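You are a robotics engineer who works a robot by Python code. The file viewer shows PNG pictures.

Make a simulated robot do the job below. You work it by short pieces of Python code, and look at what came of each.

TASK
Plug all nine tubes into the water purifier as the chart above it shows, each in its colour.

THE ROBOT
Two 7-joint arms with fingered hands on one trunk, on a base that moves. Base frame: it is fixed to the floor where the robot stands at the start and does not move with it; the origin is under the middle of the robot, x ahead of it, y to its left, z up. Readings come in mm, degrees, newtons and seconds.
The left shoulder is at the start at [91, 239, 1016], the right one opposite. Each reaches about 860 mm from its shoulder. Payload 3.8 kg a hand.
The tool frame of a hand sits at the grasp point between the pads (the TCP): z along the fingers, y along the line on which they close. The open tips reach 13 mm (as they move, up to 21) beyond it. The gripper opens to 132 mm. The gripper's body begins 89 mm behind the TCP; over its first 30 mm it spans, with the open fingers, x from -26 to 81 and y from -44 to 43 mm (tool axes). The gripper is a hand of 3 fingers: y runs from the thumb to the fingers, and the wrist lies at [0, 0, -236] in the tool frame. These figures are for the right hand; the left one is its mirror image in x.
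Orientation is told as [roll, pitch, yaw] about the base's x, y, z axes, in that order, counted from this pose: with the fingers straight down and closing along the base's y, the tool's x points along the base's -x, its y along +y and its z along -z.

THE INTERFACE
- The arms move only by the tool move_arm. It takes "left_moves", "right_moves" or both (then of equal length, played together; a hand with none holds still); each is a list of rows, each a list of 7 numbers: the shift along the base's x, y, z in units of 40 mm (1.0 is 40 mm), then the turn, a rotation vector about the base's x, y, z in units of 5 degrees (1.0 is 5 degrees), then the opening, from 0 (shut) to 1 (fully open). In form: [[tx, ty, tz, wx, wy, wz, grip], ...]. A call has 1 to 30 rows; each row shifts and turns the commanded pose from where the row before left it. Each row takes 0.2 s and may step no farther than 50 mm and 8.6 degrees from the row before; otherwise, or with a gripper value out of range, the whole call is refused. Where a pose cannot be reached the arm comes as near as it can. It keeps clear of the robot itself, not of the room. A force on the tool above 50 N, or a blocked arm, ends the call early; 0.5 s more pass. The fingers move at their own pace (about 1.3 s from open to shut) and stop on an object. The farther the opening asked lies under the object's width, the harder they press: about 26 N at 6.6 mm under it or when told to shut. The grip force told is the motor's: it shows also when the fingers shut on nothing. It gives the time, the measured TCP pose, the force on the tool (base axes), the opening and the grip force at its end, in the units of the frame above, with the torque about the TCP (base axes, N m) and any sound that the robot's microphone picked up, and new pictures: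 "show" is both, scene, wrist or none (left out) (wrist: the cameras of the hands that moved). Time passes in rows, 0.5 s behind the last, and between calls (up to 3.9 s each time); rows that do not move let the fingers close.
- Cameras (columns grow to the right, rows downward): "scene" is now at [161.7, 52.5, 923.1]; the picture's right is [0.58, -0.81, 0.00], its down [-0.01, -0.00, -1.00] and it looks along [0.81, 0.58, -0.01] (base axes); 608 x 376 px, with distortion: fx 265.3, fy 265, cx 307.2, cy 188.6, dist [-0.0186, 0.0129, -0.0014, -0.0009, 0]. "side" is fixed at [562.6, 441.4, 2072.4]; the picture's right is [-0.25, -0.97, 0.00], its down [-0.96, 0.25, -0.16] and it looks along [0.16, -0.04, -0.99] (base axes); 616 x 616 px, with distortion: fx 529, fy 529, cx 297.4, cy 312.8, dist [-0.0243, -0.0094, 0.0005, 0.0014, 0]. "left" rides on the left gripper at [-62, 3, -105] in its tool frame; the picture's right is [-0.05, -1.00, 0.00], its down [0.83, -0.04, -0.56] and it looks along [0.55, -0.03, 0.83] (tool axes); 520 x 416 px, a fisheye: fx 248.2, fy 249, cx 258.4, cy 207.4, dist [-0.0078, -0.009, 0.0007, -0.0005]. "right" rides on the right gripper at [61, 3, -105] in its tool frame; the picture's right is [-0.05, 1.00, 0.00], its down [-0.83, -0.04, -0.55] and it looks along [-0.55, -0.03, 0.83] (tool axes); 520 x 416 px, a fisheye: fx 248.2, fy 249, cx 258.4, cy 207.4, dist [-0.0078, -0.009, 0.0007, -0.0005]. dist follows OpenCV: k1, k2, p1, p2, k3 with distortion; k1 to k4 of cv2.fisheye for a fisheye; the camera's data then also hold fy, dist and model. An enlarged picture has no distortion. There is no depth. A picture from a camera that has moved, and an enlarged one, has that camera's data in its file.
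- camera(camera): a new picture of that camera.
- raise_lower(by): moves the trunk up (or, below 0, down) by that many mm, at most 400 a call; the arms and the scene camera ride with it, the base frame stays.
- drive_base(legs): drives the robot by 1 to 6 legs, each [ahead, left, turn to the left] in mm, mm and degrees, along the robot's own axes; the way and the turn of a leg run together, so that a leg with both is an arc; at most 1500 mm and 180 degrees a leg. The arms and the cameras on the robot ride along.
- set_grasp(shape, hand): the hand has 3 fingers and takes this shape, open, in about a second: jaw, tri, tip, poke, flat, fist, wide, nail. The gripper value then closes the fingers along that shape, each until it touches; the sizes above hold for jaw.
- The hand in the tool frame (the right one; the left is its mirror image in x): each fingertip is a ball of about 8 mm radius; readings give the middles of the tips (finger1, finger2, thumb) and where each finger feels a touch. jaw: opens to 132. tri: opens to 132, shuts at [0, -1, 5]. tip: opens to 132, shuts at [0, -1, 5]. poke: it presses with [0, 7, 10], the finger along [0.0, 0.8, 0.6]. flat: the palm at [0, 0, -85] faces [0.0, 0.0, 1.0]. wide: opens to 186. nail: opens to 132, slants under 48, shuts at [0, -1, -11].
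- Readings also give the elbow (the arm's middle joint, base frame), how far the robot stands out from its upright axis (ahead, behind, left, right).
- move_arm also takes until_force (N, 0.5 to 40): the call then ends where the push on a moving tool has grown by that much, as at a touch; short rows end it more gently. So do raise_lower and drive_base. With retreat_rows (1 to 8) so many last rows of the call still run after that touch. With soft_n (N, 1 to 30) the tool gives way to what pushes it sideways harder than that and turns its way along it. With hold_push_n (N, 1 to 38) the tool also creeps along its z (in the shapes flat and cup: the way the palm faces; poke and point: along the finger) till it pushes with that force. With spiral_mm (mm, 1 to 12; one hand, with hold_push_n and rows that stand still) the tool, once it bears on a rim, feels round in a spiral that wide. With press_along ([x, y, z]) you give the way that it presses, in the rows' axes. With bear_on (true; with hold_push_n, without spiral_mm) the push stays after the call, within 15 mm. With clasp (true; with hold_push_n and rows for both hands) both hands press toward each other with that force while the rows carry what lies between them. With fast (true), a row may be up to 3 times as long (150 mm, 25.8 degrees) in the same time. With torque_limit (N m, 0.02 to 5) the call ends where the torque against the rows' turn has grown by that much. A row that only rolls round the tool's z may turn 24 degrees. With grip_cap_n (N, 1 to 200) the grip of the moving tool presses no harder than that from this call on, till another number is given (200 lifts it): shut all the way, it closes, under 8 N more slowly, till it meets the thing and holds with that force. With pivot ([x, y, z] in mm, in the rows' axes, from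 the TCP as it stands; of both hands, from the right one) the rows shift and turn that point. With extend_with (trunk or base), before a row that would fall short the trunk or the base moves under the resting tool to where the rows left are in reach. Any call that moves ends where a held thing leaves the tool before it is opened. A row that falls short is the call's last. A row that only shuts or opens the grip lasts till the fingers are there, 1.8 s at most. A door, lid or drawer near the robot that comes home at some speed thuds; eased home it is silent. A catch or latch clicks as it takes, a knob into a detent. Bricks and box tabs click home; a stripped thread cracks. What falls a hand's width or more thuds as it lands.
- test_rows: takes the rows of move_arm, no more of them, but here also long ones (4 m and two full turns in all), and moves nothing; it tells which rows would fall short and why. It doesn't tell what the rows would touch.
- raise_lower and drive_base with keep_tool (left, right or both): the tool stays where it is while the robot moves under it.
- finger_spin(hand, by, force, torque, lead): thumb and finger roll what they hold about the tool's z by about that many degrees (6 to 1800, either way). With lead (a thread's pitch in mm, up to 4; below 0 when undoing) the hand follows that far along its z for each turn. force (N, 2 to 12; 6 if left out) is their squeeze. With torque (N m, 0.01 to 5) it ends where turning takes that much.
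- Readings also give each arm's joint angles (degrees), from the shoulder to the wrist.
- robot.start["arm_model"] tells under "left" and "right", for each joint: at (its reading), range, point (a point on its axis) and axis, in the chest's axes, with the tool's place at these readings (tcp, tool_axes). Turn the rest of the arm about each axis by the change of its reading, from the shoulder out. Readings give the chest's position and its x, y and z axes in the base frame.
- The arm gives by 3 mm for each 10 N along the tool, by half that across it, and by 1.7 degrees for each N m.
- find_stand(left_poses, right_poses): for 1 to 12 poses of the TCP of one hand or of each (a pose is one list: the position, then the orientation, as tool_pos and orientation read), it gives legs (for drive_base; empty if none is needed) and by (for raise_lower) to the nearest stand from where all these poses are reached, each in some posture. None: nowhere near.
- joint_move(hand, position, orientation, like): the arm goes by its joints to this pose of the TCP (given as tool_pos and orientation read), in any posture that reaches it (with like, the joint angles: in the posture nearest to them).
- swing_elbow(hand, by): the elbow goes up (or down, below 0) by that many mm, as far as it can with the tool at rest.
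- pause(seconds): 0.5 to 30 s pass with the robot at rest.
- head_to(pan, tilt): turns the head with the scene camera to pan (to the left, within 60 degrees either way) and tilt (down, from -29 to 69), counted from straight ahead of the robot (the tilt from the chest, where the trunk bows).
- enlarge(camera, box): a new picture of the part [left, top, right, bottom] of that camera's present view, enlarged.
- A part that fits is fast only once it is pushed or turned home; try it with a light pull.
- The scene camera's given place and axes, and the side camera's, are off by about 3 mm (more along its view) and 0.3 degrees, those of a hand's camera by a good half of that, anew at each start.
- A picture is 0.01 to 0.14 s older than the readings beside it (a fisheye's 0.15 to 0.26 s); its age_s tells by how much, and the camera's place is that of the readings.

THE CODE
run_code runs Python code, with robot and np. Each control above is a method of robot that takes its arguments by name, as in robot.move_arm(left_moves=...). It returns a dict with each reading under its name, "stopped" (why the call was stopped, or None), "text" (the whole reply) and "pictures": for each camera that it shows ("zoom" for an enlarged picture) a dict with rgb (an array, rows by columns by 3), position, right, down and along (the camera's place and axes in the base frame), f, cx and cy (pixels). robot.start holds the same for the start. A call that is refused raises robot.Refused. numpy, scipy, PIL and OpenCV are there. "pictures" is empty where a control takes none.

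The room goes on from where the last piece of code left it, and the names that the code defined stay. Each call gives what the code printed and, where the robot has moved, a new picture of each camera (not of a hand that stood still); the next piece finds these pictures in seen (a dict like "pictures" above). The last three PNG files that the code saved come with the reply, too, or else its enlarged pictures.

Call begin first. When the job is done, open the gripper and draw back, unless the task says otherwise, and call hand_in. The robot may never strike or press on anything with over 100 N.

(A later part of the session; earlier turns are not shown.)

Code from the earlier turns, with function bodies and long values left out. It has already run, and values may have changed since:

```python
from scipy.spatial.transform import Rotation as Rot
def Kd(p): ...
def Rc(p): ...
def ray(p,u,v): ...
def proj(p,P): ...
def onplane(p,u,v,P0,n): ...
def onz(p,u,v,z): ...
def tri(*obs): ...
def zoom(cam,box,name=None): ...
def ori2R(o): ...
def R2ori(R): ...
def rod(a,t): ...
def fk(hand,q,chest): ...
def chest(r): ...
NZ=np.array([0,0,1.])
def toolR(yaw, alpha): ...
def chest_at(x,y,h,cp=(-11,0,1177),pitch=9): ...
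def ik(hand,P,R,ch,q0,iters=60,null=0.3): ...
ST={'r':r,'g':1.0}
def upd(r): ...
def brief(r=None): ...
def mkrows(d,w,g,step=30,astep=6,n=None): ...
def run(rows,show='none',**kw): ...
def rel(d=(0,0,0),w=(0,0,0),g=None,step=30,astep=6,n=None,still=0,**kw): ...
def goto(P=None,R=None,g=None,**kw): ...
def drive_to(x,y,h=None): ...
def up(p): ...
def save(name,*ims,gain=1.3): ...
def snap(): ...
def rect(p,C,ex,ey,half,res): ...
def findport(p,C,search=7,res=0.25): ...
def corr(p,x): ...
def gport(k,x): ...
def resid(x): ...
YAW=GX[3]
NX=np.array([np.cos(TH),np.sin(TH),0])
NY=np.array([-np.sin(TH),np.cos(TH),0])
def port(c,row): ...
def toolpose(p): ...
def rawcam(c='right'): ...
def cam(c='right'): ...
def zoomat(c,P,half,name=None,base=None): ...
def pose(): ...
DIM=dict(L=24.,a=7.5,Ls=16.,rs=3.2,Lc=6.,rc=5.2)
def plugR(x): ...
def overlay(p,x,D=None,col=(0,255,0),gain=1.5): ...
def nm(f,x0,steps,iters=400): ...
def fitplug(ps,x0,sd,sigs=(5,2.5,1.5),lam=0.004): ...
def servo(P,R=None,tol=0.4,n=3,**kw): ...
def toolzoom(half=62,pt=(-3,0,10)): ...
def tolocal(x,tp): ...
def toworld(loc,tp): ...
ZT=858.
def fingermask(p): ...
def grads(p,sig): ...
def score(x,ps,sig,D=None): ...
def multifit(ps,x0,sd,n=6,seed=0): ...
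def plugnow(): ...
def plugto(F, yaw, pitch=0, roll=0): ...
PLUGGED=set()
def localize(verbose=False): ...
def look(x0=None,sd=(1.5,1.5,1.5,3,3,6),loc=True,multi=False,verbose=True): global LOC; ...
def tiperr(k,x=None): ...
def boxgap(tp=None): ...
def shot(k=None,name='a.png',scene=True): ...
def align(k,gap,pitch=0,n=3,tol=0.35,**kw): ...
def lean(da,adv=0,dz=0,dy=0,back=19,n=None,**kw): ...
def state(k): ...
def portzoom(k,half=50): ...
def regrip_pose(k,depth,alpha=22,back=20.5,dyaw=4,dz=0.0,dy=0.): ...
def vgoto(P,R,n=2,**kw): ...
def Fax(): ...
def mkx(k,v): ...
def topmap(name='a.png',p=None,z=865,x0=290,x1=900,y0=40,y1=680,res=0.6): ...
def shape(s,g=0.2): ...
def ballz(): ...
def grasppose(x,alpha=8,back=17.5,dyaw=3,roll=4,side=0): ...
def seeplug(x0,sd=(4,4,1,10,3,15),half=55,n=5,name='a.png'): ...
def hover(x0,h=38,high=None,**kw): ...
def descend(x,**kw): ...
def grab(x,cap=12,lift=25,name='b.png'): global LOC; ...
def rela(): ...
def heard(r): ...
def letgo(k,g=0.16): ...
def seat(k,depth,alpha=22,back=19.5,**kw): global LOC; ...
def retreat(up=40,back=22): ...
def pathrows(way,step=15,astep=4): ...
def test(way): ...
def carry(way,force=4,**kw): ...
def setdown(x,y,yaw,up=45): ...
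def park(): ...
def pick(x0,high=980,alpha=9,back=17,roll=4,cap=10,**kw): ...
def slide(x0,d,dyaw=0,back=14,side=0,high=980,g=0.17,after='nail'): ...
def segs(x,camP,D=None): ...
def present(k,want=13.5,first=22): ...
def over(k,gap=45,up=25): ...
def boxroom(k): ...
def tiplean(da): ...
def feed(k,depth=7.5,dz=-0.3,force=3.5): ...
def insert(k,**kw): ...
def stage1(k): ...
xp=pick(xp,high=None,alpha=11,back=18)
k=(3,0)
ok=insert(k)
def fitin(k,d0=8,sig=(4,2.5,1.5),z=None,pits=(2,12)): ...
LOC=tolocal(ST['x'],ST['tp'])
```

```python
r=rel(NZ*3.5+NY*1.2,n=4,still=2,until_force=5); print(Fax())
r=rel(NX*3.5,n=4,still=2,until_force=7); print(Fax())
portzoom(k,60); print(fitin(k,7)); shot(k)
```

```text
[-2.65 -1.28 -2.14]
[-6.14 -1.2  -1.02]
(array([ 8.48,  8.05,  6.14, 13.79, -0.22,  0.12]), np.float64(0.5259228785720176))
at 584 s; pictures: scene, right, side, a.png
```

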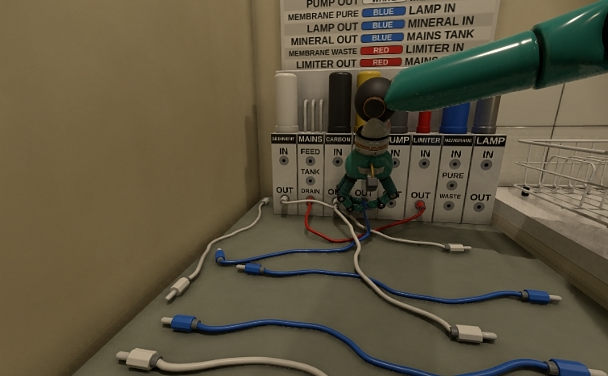

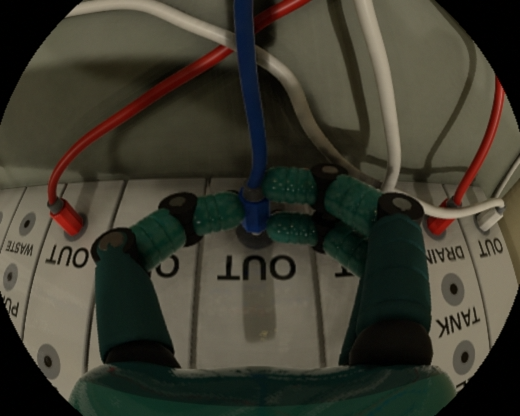

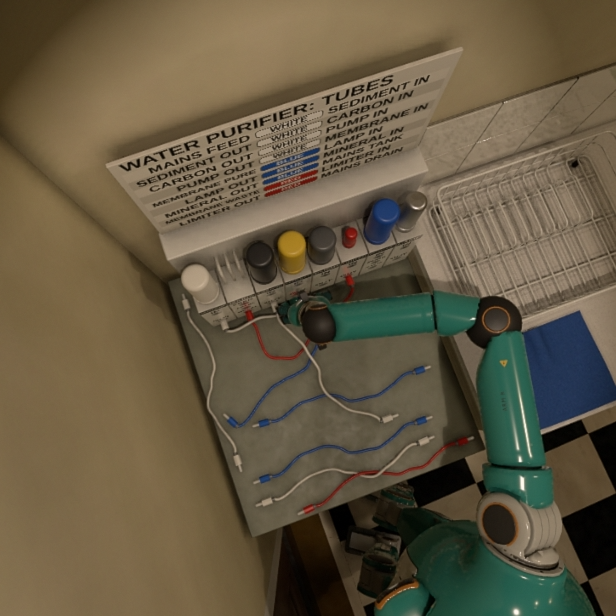

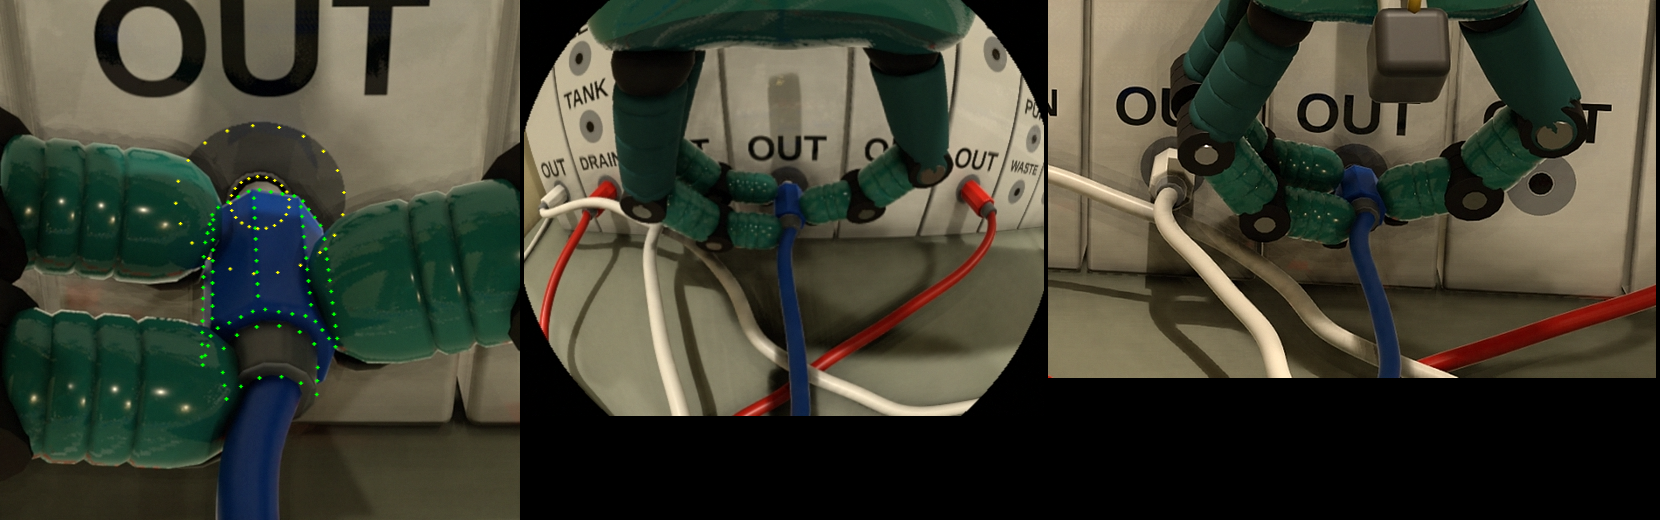

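```python
def seat(k,v,alpha=22,back=18.5,fmax=21):
    depth=v[0]; arm=DIM['Ls']-depth+back+3
    dz=-arm*np.sin(np.radians(v[2])); dy=-arm*np.sin(np.radians(v[1]-YAW))
    P,R=regrip_pose(k,depth,alpha=alpha,back=back,dz=dz,dy=dy*0.5); e=vgoto(P,R,until_force=4); print('regrip err',e)
    r=rel(g=0,grip_cap_n=16,still=1); print('w',r['right_gripper_width'],r.get('right_touch'))
    if not 4<r['right_gripper_width']<12: print('odd grip'); return False
    rel(NZ*(0.6-dz)-NY*dy*0.5,n=3,until_force=6)
    r=rel(NX*5,n=5,still=2,until_force=10); tot=5; print(5,Fax())
    if Fax()[0]<-8.5 and depth<8 or r['stopped']:
        portzoom(k,60); print('early resistance',fitin(k,depth+2)); shot(k,'b.png'); return False
    return push(k,16.5-depth+2-5,16.5-depth+11,fmax)
def push(k,first,most,fmax=21):
    tot=first; r=rel(NX*tot,n=int(tot/1.2)+1,still=2,until_force=13); snap=bool(heard(r)); print(round(tot,1),Fax(),heard(r))
    while not snap and Fax()[0]>-fmax and tot<most:
        r=rel(NX*1.5,n=2,still=2,until_force=10); tot+=1.5; snap|=bool(heard(r)); print(round(tot,1),Fax(),heard(r))
    if snap and Fax()[0]>-11: r=rel(NX*1.5,n=2,still=2,until_force=8); print('home',Fax(),heard(r))
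    if not snap: portzoom(k,60); print(fitin(k,11)); shot(k,'b.png'); return False
    b=(-Fax()[0]+2)/1.9; r=rel(-NX*b,n=int(b)+1,still=2); print('pull',Fax(),heard(r))
    for i in range(3):
        if Fax()[0]>3: break
        r=rel(-NX*1.2,n=2,still=2); print('pull',Fax(),heard(r))
    rel(NX*1.5,n=2); rel(g=0.16,still=1); PLUGGED.add(k); portzoom(k,55); v,s=fitin(k,14,pits=(1,)); print('final',v,round(s,2)); shot(k,'b.png'); return True
def stage1(k):
    e=tiperr(k)
    if boxroom(k)+e[0]<3.5 and ST['x'][4]<6: tiplean(1.5); print('leaned',tiperr(k),boxroom(k))
    r=feed(k)
    for i in range(4):
        d=tiperr(k)[0]
        if (d>=6.5 and Fax()[0]<-2.5) or d>9.5 or Fax()[0]<-7 or (d<3 and Fax()[0]<-2.5): break
        adv=2.2 if Fax()[0]>-3 else 1.0; need=min(3,max(0,adv+0.5-boxroom(k))/1.8)
        r=lean(need,adv=adv,dz=0.5*need+float(np.clip((ST['x'][4]-4)*0.3,0,1.5)),n=3,until_force=4); state(k)
    return tiperr(k)[0]
def insert(k,**kw):
    d=stage1(k)
    if d<5: shot(k,'a.png'); print('not in far enough'); return False
    v,s=letgo(k); shot(k,'a.png')
    if v[0]>2.5 and s>0.42: return seat(k,v,**kw)
    return False
rel(-NX*2,n=2); v,s=letgo(k); shot(k,'a.png')
if v[0]>2.5 and s>0.42: ok=seat(k,v); print(ok)
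```

```text
free in port: depth,yaw,pitch,roll,dy,dz [ 8.57  5.59  2.39 11.62 -0.11 -0.14] 0.64
regrip err [ 1.51 -1.09  2.09]
w 7.1 [None, None, [-1.5, -11.0, -14.4]]
5 [-9.13 -0.04 -0.22]
4.9 [-12.64  -0.53  -3.13] []
6.4 [-12.19  -1.47   0.33] []
7.9 [-13.26  -0.79  -1.42] []
9.4 [-12.93  -0.84  -3.2 ] []
10.9 [-10.8    0.55  -4.24] []
12.4 [-12.32  -0.33  -4.9 ] []
13.9 [-15.02  -0.57  -4.67] []
15.4 [-18.96  -1.9   -3.8 ] []
16.9 [-21.38  -1.29  -4.  ] []
(array([ 9.84,  0.06, -5.12, 18.06,  0.41,  0.47]), np.float64(0.5807698565443153))
False
at 601 s; pictures: scene, right, side, a.png, b.png
```

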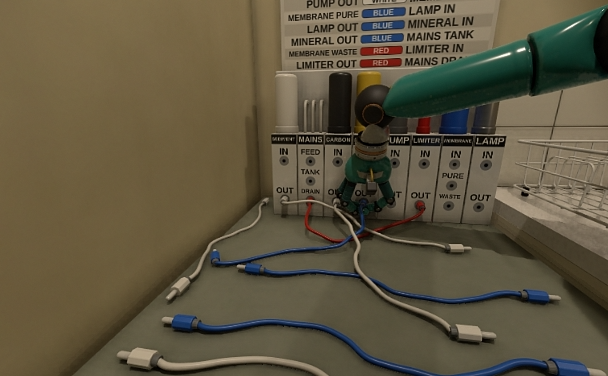

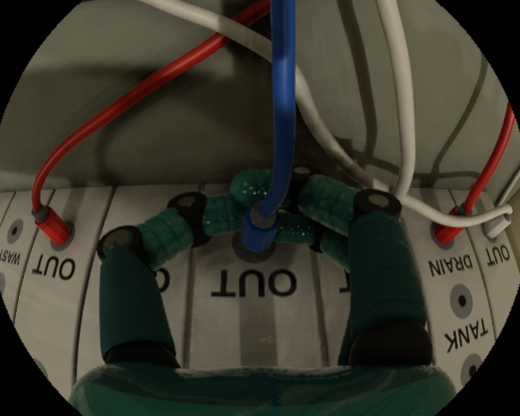

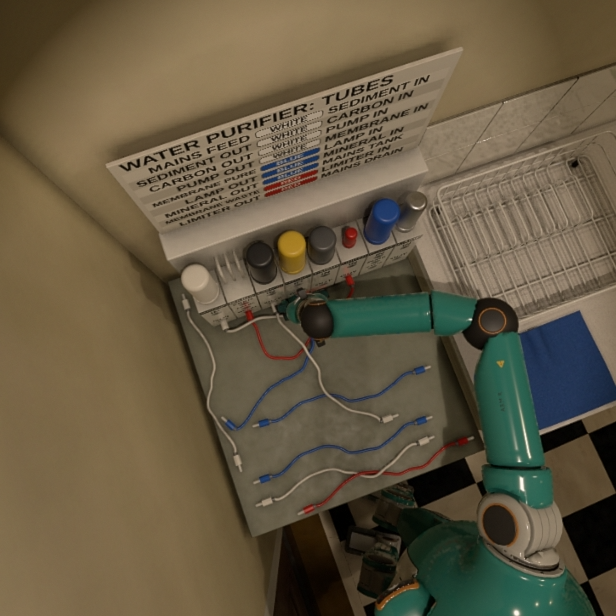

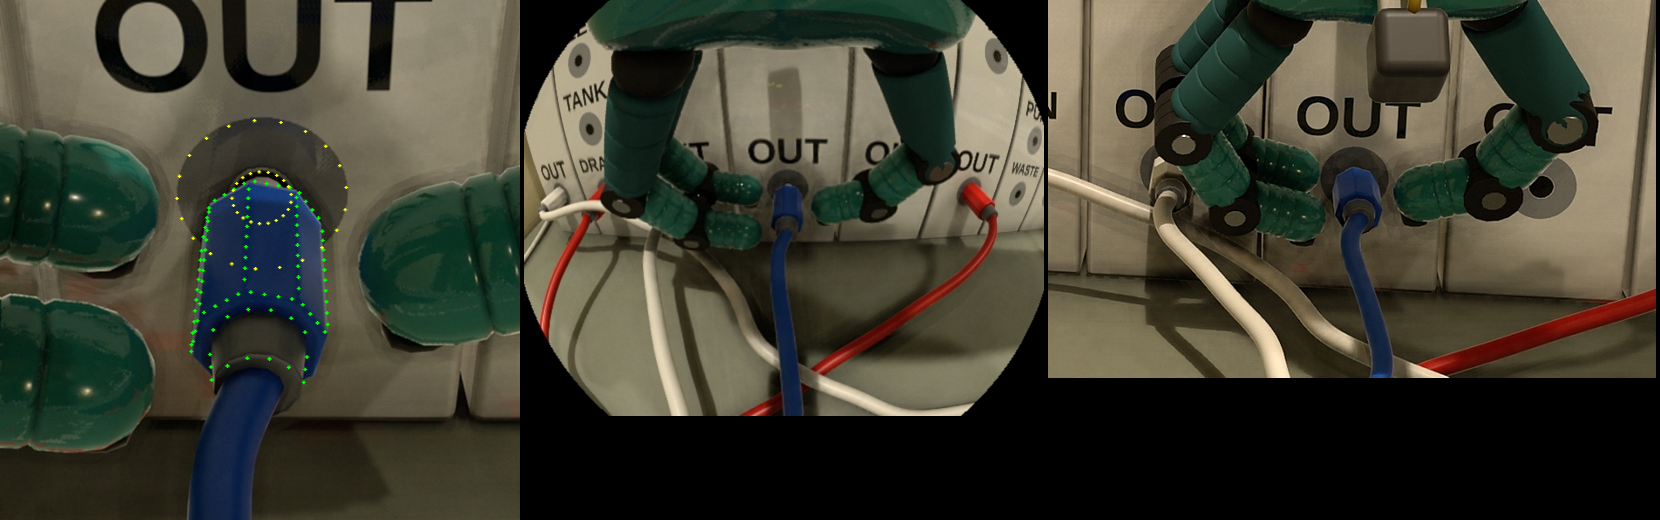

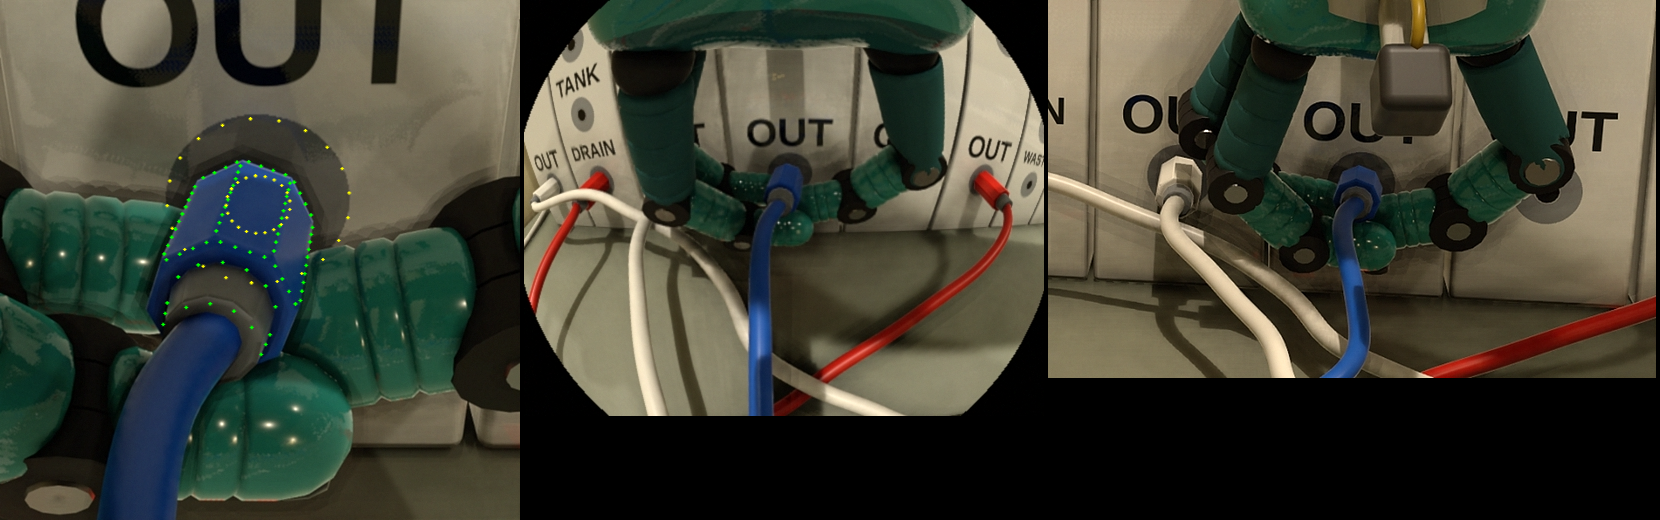

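```python
for i in range(8):
    b=min(4,(-Fax()[0]-1.0)/2.2)
    if b<0.4: break
    r=rel(-NX*b,n=3,still=2); print(Fax())
ST['x']=mkx(k,[10,YAW,0,0,0,0]); v,s=letgo(k,g=0.17); shot(k,'a.png')
def vgoto(P,R,n=4,tol=0.8,**kw):
    for i in range(n):
        p,Rr=ST['tp']; w=np.degrees(Rot.from_matrix(R@Rr.T).as_rotvec())
        if np.linalg.norm(w)<0.8: w=w*0
        r=rel(P-p,w,step=8,astep=3,still=1,**kw)
        p0,q,_=localize(); Pt,Rt=p0['tool']; dR=Rc(q)@Rc(p0).T; ST['tp']=(q['position']+dR@(Pt-p0['position']),dR@Rt)
        e=P-ST['tp'][0]
        if r['stopped']: print('vgoto stopped',r.get('right_touch'),Fax()); break
        if abs(e[2])<tol and np.linalg.norm(e)<1.6*tol: break
    return e
def regrip(k,v,alpha=20,back=18.2,up=1.2):
    depth=v[0]; arm=DIM['Ls']-depth+back+3
    dz=-arm*np.sin(np.radians(v[2])); dy=-arm*np.sin(np.radians(v[1]-YAW))
    P,R=regrip_pose(k,depth,alpha=alpha,back=back,dz=dz+up,dy=dy*0.5); e=vgoto(P,R,until_force=4); print('regrip err',e)
    if abs(e[2])>1.3 or np.linalg.norm(e)>2.5: return None
    r=rel(g=0,grip_cap_n=16,still=1); print('w',r['right_gripper_width'],r.get('right_touch'))
    if not 4<r['right_gripper_width']<12: print('odd grip'); return None
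    if abs(dz)>0.8 or abs(dy)>1.2: rel(NZ*(-dz)-NY*dy*0.5,n=3,until_force=6)
    return True
print(regrip(k,v)); portzoom(k,60); v=fitin(k,v[0],pits=(2,))[0]; print(v); shot(k,'b.png')
```

```text
[-13.15  -0.62  -4.53]
[-6.67 -0.17 -4.33]
[-2.61  0.58 -6.19]
[-2.5  -0.32 -6.63]
[-2.69 -0.84 -6.49]
[-0.6  -0.42 -2.93]
free in port: depth,yaw,pitch,roll,dy,dz [  9.38   3.11   1.4  -21.54   0.47  -0.08] 0.65
regrip err [-0.14  0.97  0.44]
w 7.3 [[9.9, 1.9, -10.8], [-10.6, 4.5, -9.5], [0.2, -9.8, -11.4]]
True
[ 10.13   9.18   4.25 -18.21  -0.16   0.16]
at 612 s; pictures: scene, right, side, a.png, b.png
```

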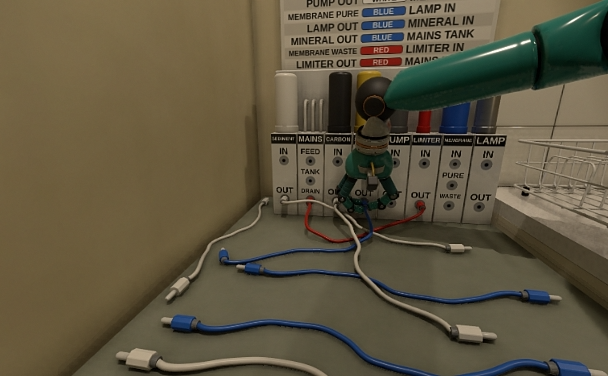

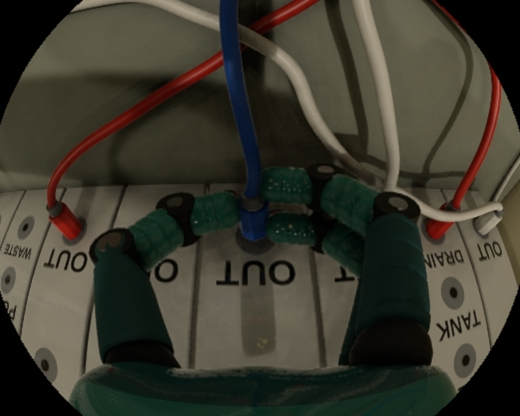

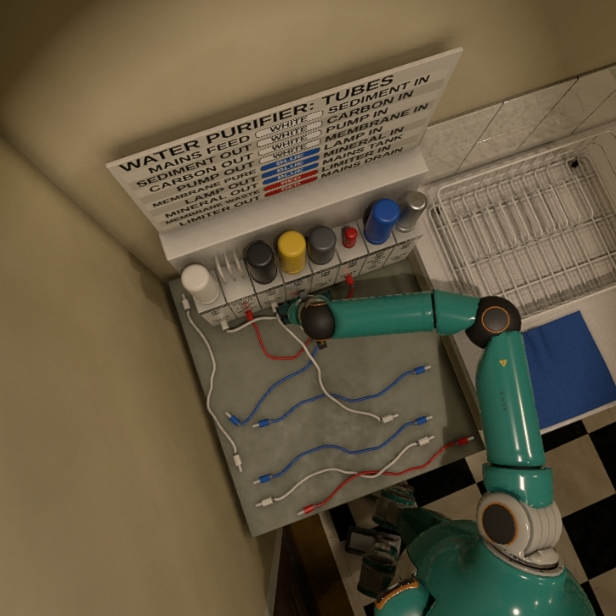

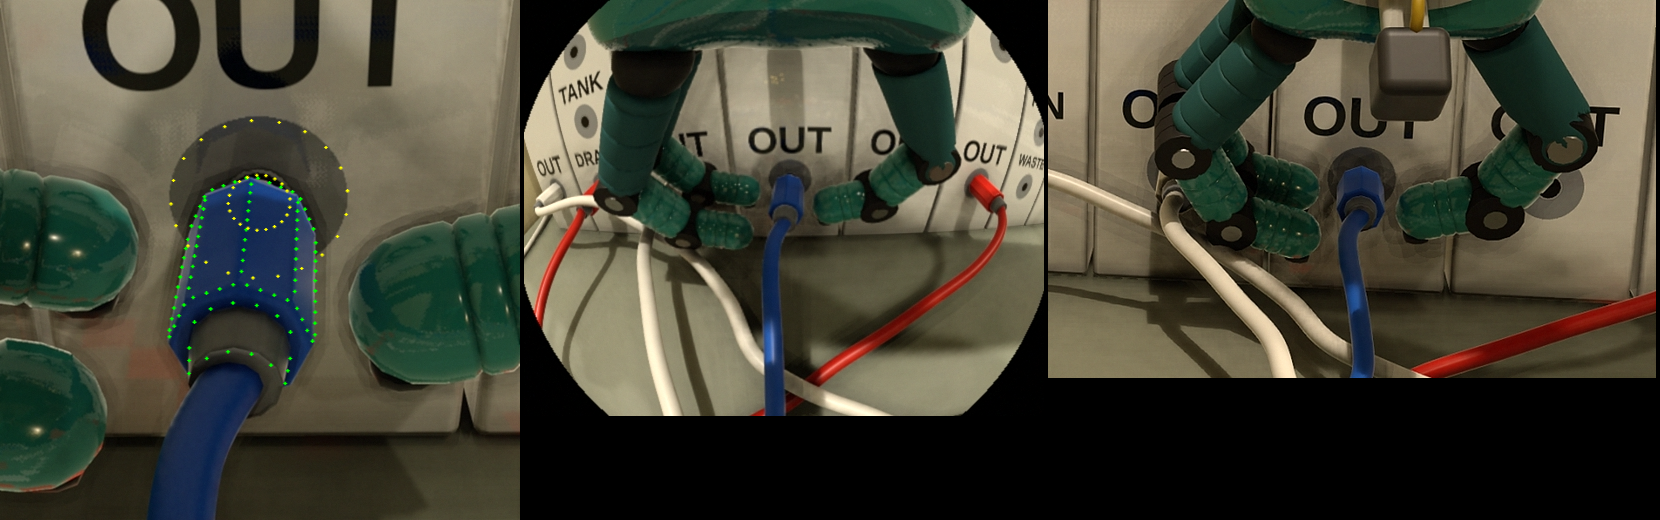

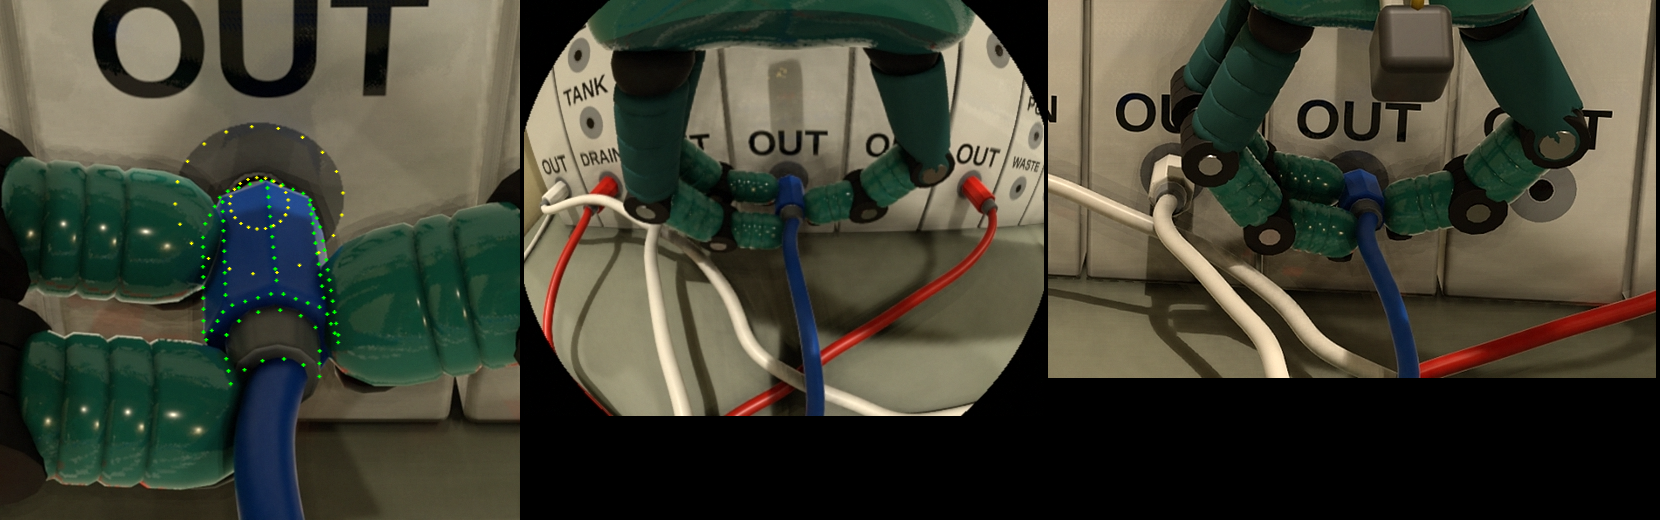

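```python
def level(v):
    arm=DIM['Ls']-v[0]+21
    d=NY*np.clip(arm*np.sin(np.radians(v[1]-YAW))*0.8,-2.5,2.5)+NZ*np.clip(arm*np.sin(np.radians(v[2]-1))*0.8,-2.5,3)
    if np.linalg.norm(d)>0.7: rel(d,n=2,still=2,until_force=6); print('level',d,Fax())
def seat(k,v,fmax=20,**kw):
    if not regrip(k,v,**kw): return False
    portzoom(k,60); v,s=fitin(k,v[0],pits=(3,)); print('gripped',v,round(s,2)); level(v)
    if v[0]<8:
        r=rel(NX*5,n=5,still=2,until_force=9); print(5,Fax()); portzoom(k,60); v,s=fitin(k,v[0]+3,pits=(3,)); print('halfway',v,round(s,2))
        if r['stopped'] or Fax()[0]<-8.5: shot(k,'b.png'); return False
        level(v)
    first=max(2,16.5-v[0]+2+Fax()[0]*0.4)
    return push(k,first,first+9,fmax)
level(v); ok=push(k,8,17,20); print(ok)
```

```text
level [-0.13  1.37  1.23] [-2.61 -1.29 -1.11]
8 [-9.36 -2.05 -1.69] []
9.5 [-11.39  -2.51  -1.26] []
11.0 [-13.53  -1.73  -0.9 ] []
12.5 [-9.34 -2.19 -1.63] ['heard: snap']
home [-11.4   -2.46  -1.44] []
pull [ 2.07 -1.62  0.04] []
pull [ 5.68 -1.42 -1.13] []
final [16.49  5.08 -1.33 22.57  0.15  0.18] 0.67
True
at 624 s; pictures: scene, right, side, b.png
```

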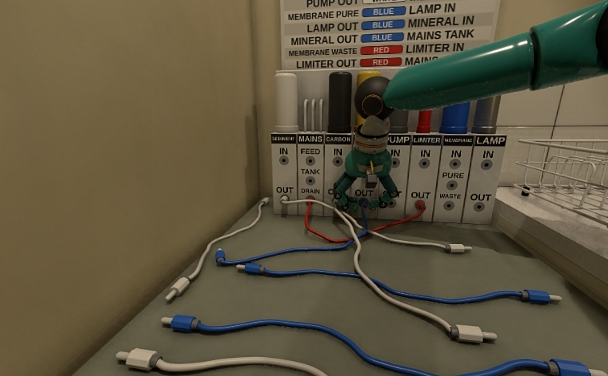

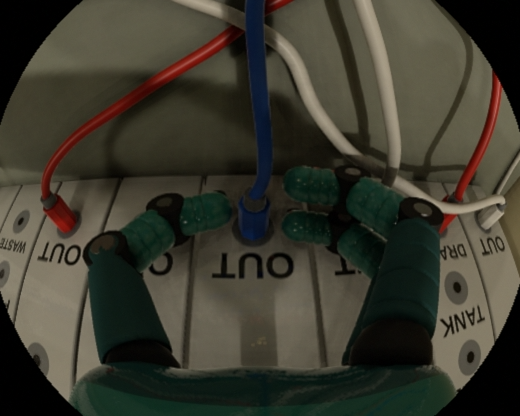

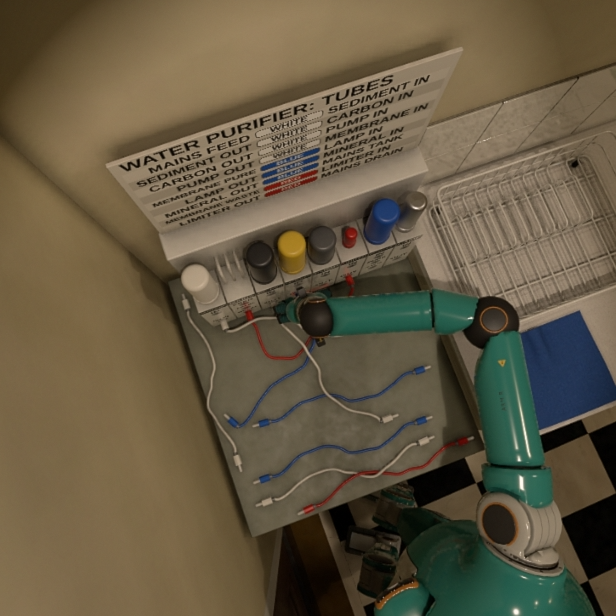

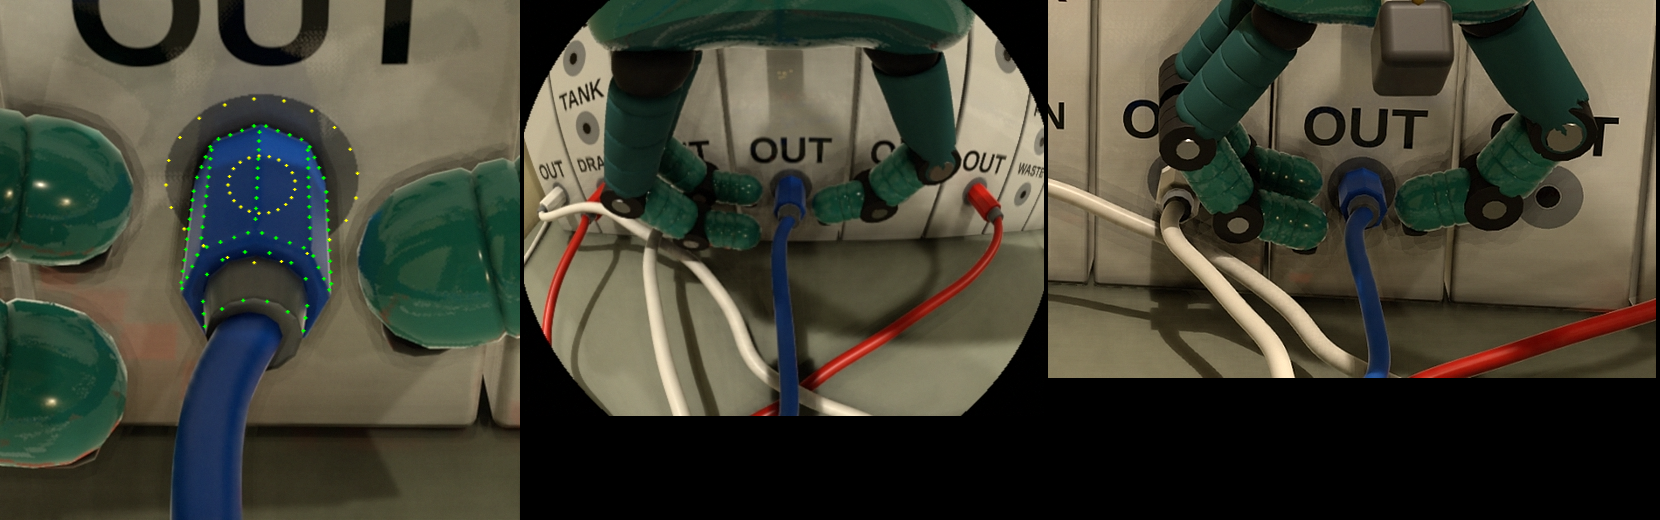

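```python
retreat(); park(); topmap('a.png'); save('b.png',zoom('scene',[150,140,540,376])['rgb'])
```

```text
at 630 s; pictures: scene, right, side, a.png, b.png
```

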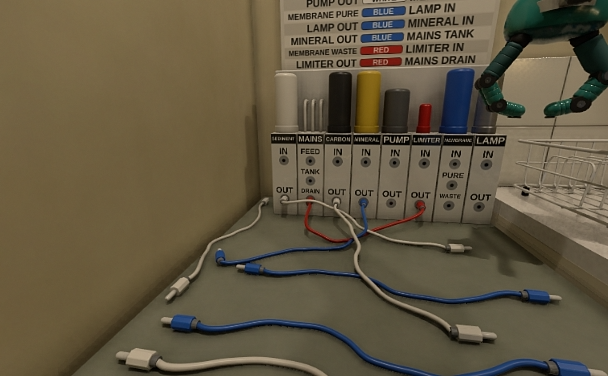

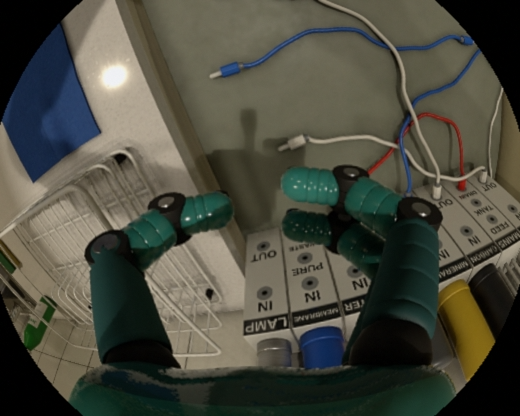

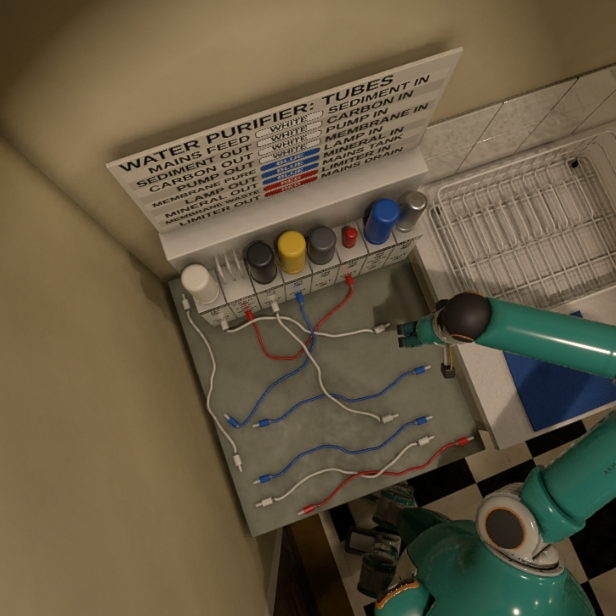

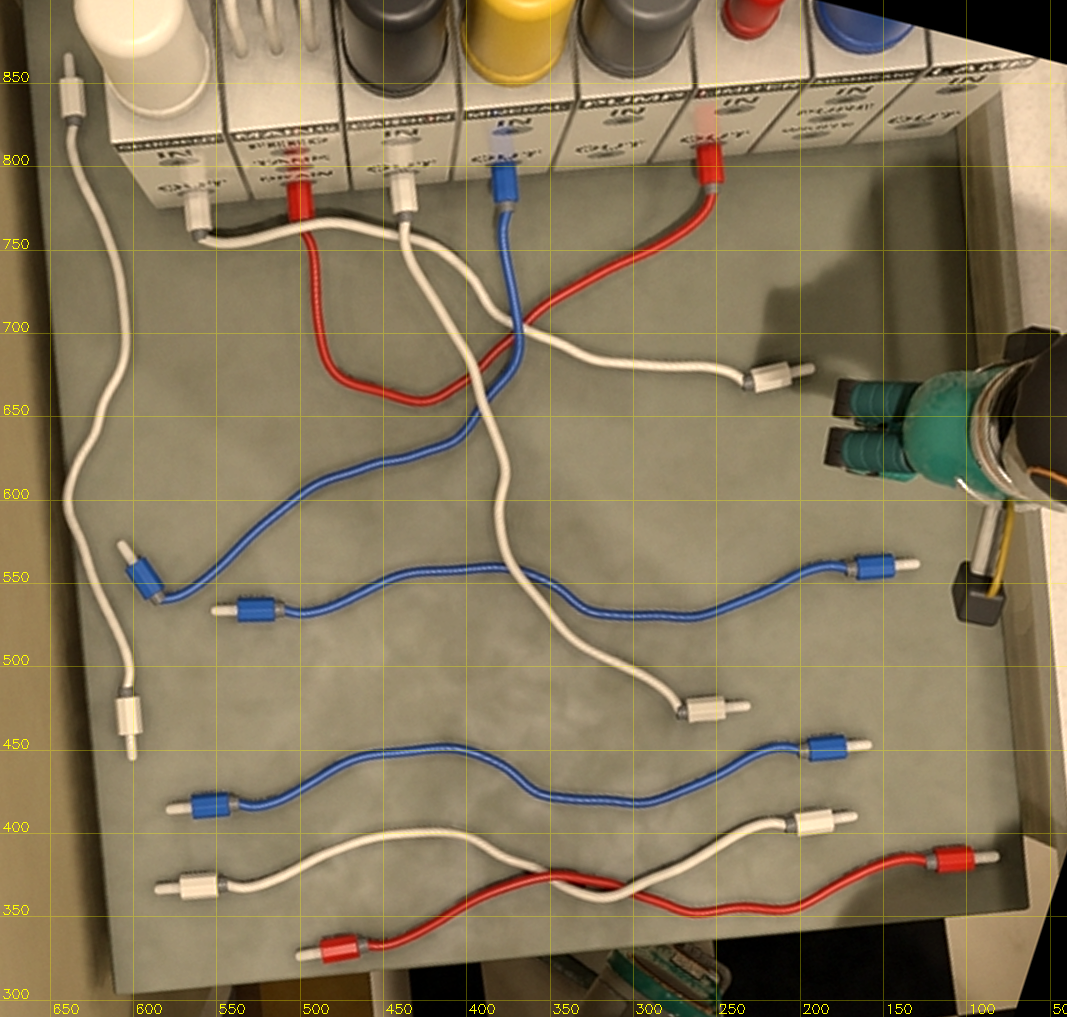

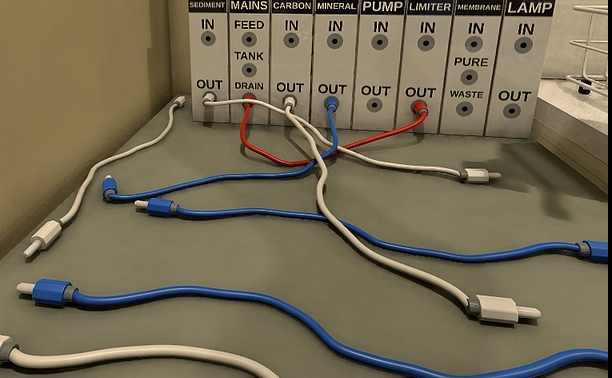

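```python
def cage(x,y,yaw,d,dyaw=0,g=0.36,alpha=4,gclose=0.06,sh='tip',high=990,roll=2,cap=4,do=True):
    R=Rot.from_rotvec(np.array([np.cos(np.radians(yaw)),np.sin(np.radians(yaw)),0])*np.radians(roll)).as_matrix()@toolR(yaw,alpha)
    if pose()[0][2]>950: goto([x,min(y,560),high],R)
    shape(sh,g)
    P=np.array([x,y,ZT+10.5+17*np.sin(np.radians(alpha))])-R[:,2]*ballz()
    goto(P+NZ*25,R,step=15,until_force=4); servo(P+NZ*14,R,n=2,tol=0.8)
    z=zoomat('right',[x,y,865],80); save('a.png',z['rgb'][::-1,::-1],ST['cam']['rgb'][::-1,::-1],gain=1.5)
    if do: return cage2(d,dyaw,g,gclose,cap)
def cage2(d,dyaw=0,g=0.25,gclose=0.06,cap=4):
    r=rel([0,0,-20],n=14,until_force=2.5); print(pose()[0],r.get('right_touch'))
    r=rel(g=gclose,grip_cap_n=cap,still=1); print(r['right_gripper_width'],r.get('right_touch'))
    z=toolzoom(80); r=rel([d[0],d[1],0.5],[0,0,dyaw],step=5,astep=2.5,until_force=6); z2=toolzoom(80); save('b.png',z['rgb'][::-1,::-1],z2['rgb'][::-1,::-1],gain=1.5)
    rel(g=g); rel([0,0,45],step=15)
cage(556,590,85,[0,0],do=False); brief()
```

```text
t 642.5 pos [554.7, 590.6, 888.1] ori [2.5, -4.3, 84.7] F [-1.6, -1.0, -0.4] w 48.3 gf 0.1 q [ 70.  55. -56.  82.  80. -86. -75.] elb [ 587.  274. 1127.] stop None
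at 642 s; pictures: scene, right, side, a.png
```

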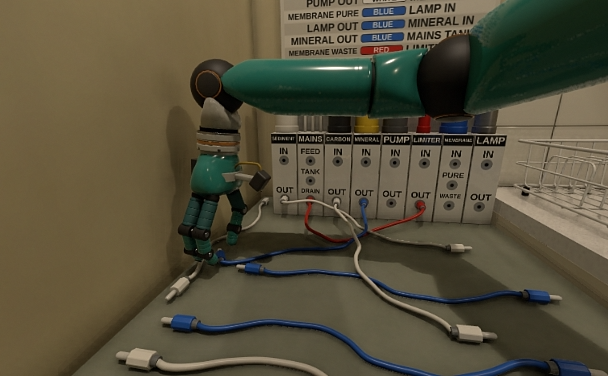

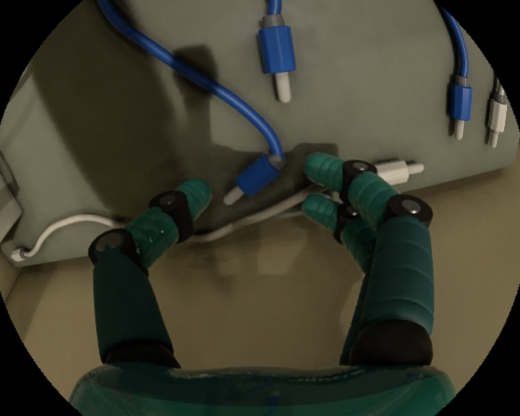

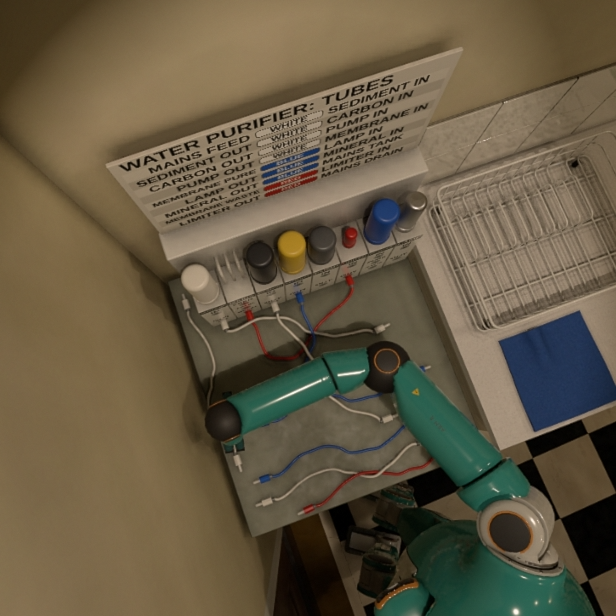

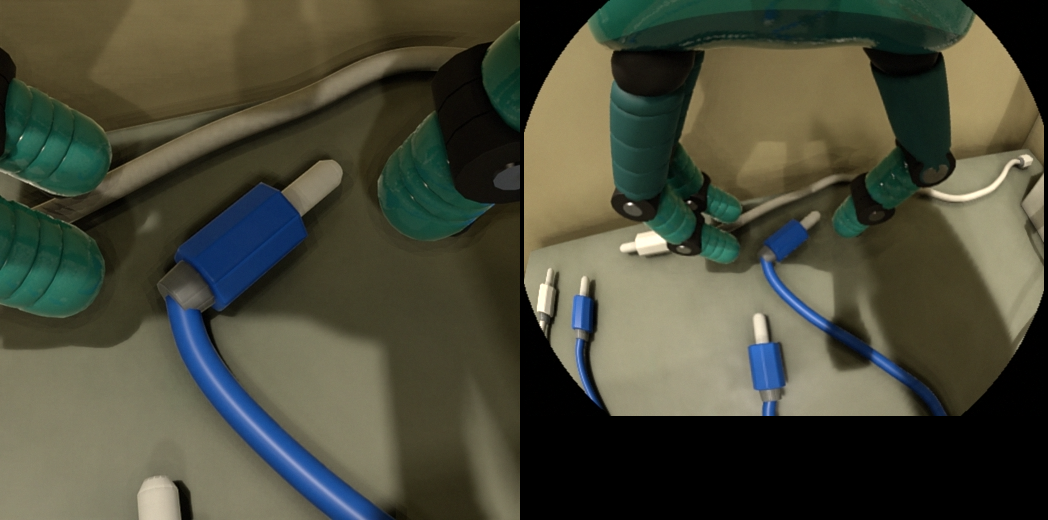

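```python
rel([0,-2,0]); cage2([50,-35],-15,g=0.2); rel([0,-20,40]); shape('nail',0.19); park(); topmap('c.png')
```

```text
STOPPED stopped in row 11 (right hand): the force on the tool changed by as much as was asked; the commanded pose now lies on the row's line, as far along as the tool got
[555.68 587.37 875.57] None
14.4 None
at 662 s; pictures: scene, right, side, b.png, c.png
```

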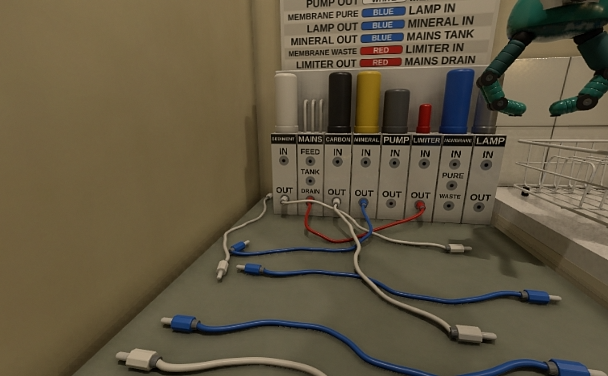

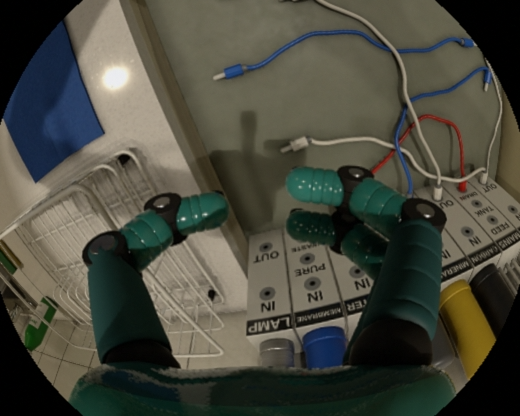

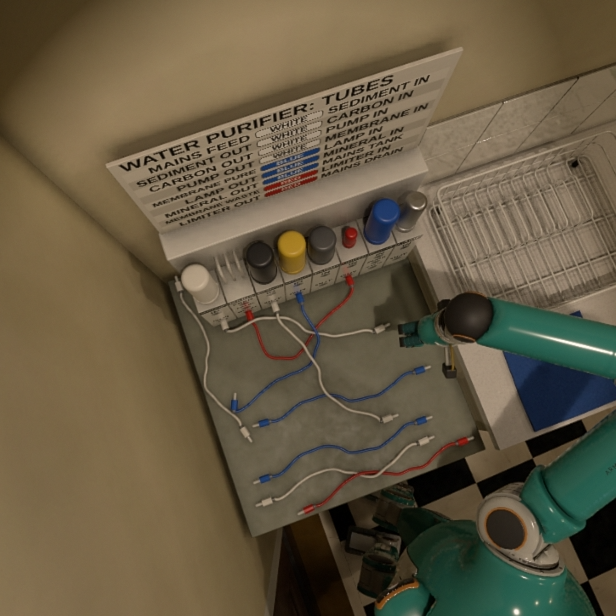

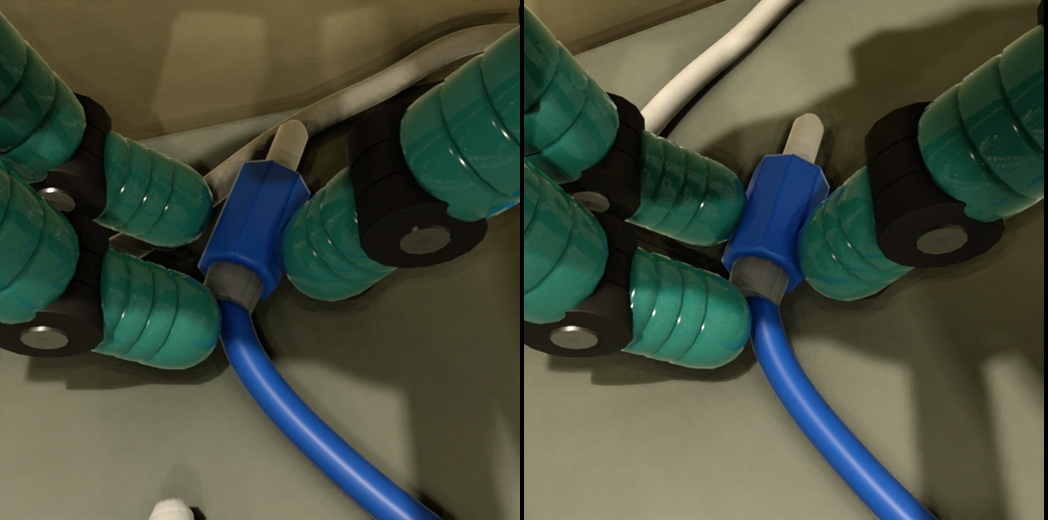

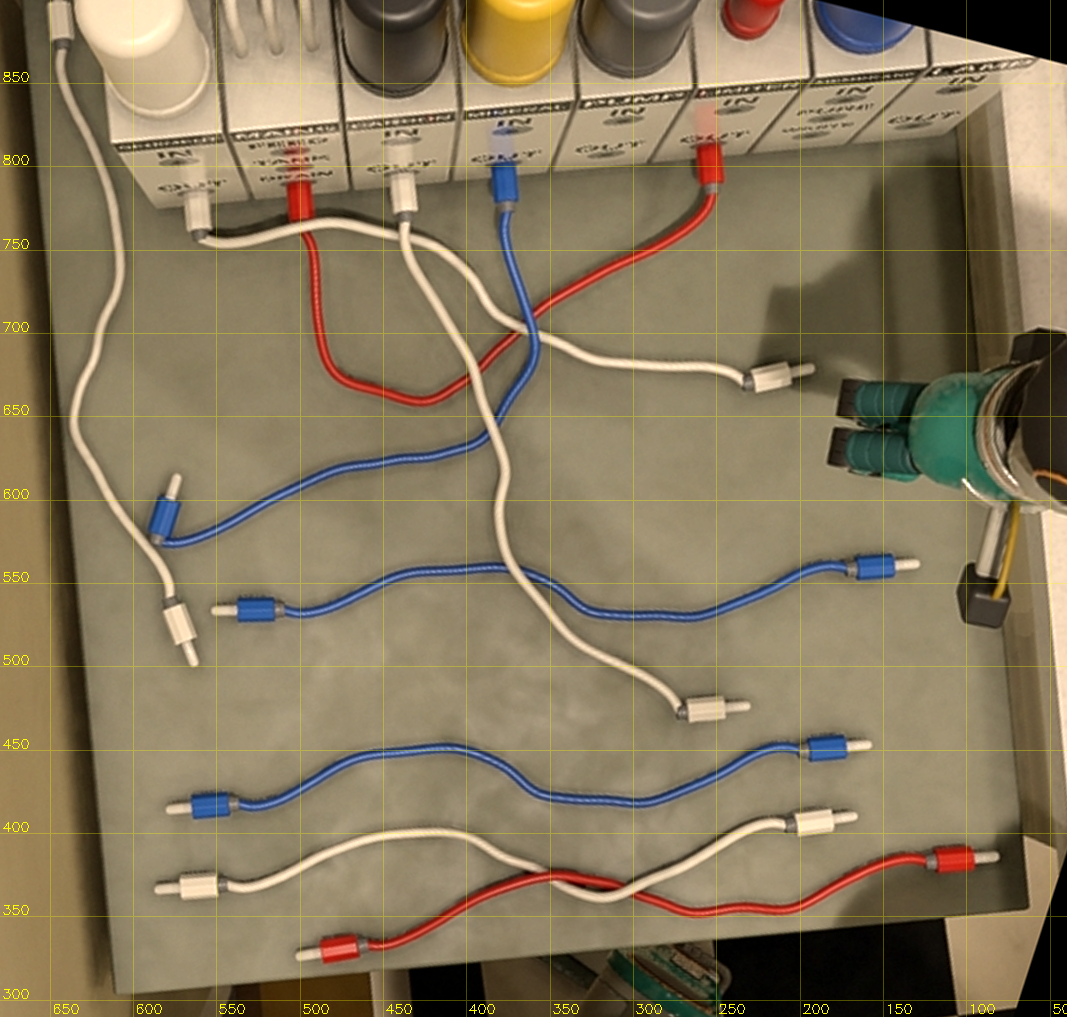

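```python
ST['roll']=0
_plugto=plugto
def plugto(F,yaw,pitch=0,roll=None): return _plugto(F,yaw,pitch,ST['roll'] if roll is None else roll)
def regrip_pose(k,depth,alpha=22,back=20.5,dyaw=4,dz=0.0,dy=0.):
    R=Rot.from_rotvec(NX*np.radians(ST['roll'])).as_matrix()@toolR(YAW+dyaw,alpha); C=port(*k)-NX*(DIM['Ls']-depth+back)+NZ*dz+NY*dy
    return C+R[:,2]*11.5,R
xp=pick([563,143,865,-86,0,0],high=1000,alpha=11,back=17.5)
k=(7,0)
if xp is not None and ST['r']['right_gripper_width']>5:
    carry([[570,160,950,-80],[660,160,975,-45]]); ST['roll']=-15
    carry([[730,145,965,-5],over(k,55,30)])
    z=zoomat('right',port(7,0)-NY*40-NX*15,80); zs_=zoomat('scene',port(7,0)-NY*30,45); save('a.png',z['rgb'][::-1,::-1],zs_['rgb']); topmap('c.png',res=0.9)
```

```text
seen [564.35 141.54 865.   -85.23   0.79 -18.25] [np.float64(0.66), np.float64(0.66), np.float64(0.66), np.float64(0.66), np.float64(0.58)]
seen [563.96 143.09 864.25 -85.16  -0.44 -22.14] [np.float64(0.65), np.float64(0.65)]
STOPPED stopped in row 7 (right hand): the force on the tool changed by as much as was asked; the commanded pose now lies on the row's line, as far along as the tool got
down: off [ 1.48 -2.13  0.8 ] [None, None, [5.0, -24.8, -4.8]]
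w 8.4 gf 10.7 [[12.4, 10.8, -11.2], [-12.0, 11.6, -10.8], [-0.1, -13.9, -12.0]] [[13.4, 3.8, -7.8], [-11.1, 6.4, -9.1], [-0.8, -8.3, -10.0]]
plug [565.52 140.82 865.25 -83.72   0.92 -21.32] score 0.58 loc [-16.57  -0.88  -3.18] rel alpha 10.1 rel yaw -1.5
w 7.7 [[10.7, 4.0, -9.6], [-10.9, 4.9, -8.9], [-0.2, -7.5, -10.8]] None
plug [565.33 143.29 888.72 -83.86   0.19 -22.6 ] score 0.58 loc [-16.36  -0.92  -3.44] rel alpha 10.8 rel yaw -1.8
carried to [661.46 158.33 975.88 -44.9   -0.06 -26.84] w 7.9 q [ 45. 131. -63. 126. 101. -61.  28.] None
carried to [761.88 135.16 929.4    5.7   -0.   -41.93] w 7.9 q [ 39. 120. -66. 109.  91. -60. -29.] None
at 687 s; pictures: scene, right, side, b.png, a.png, c.png
```

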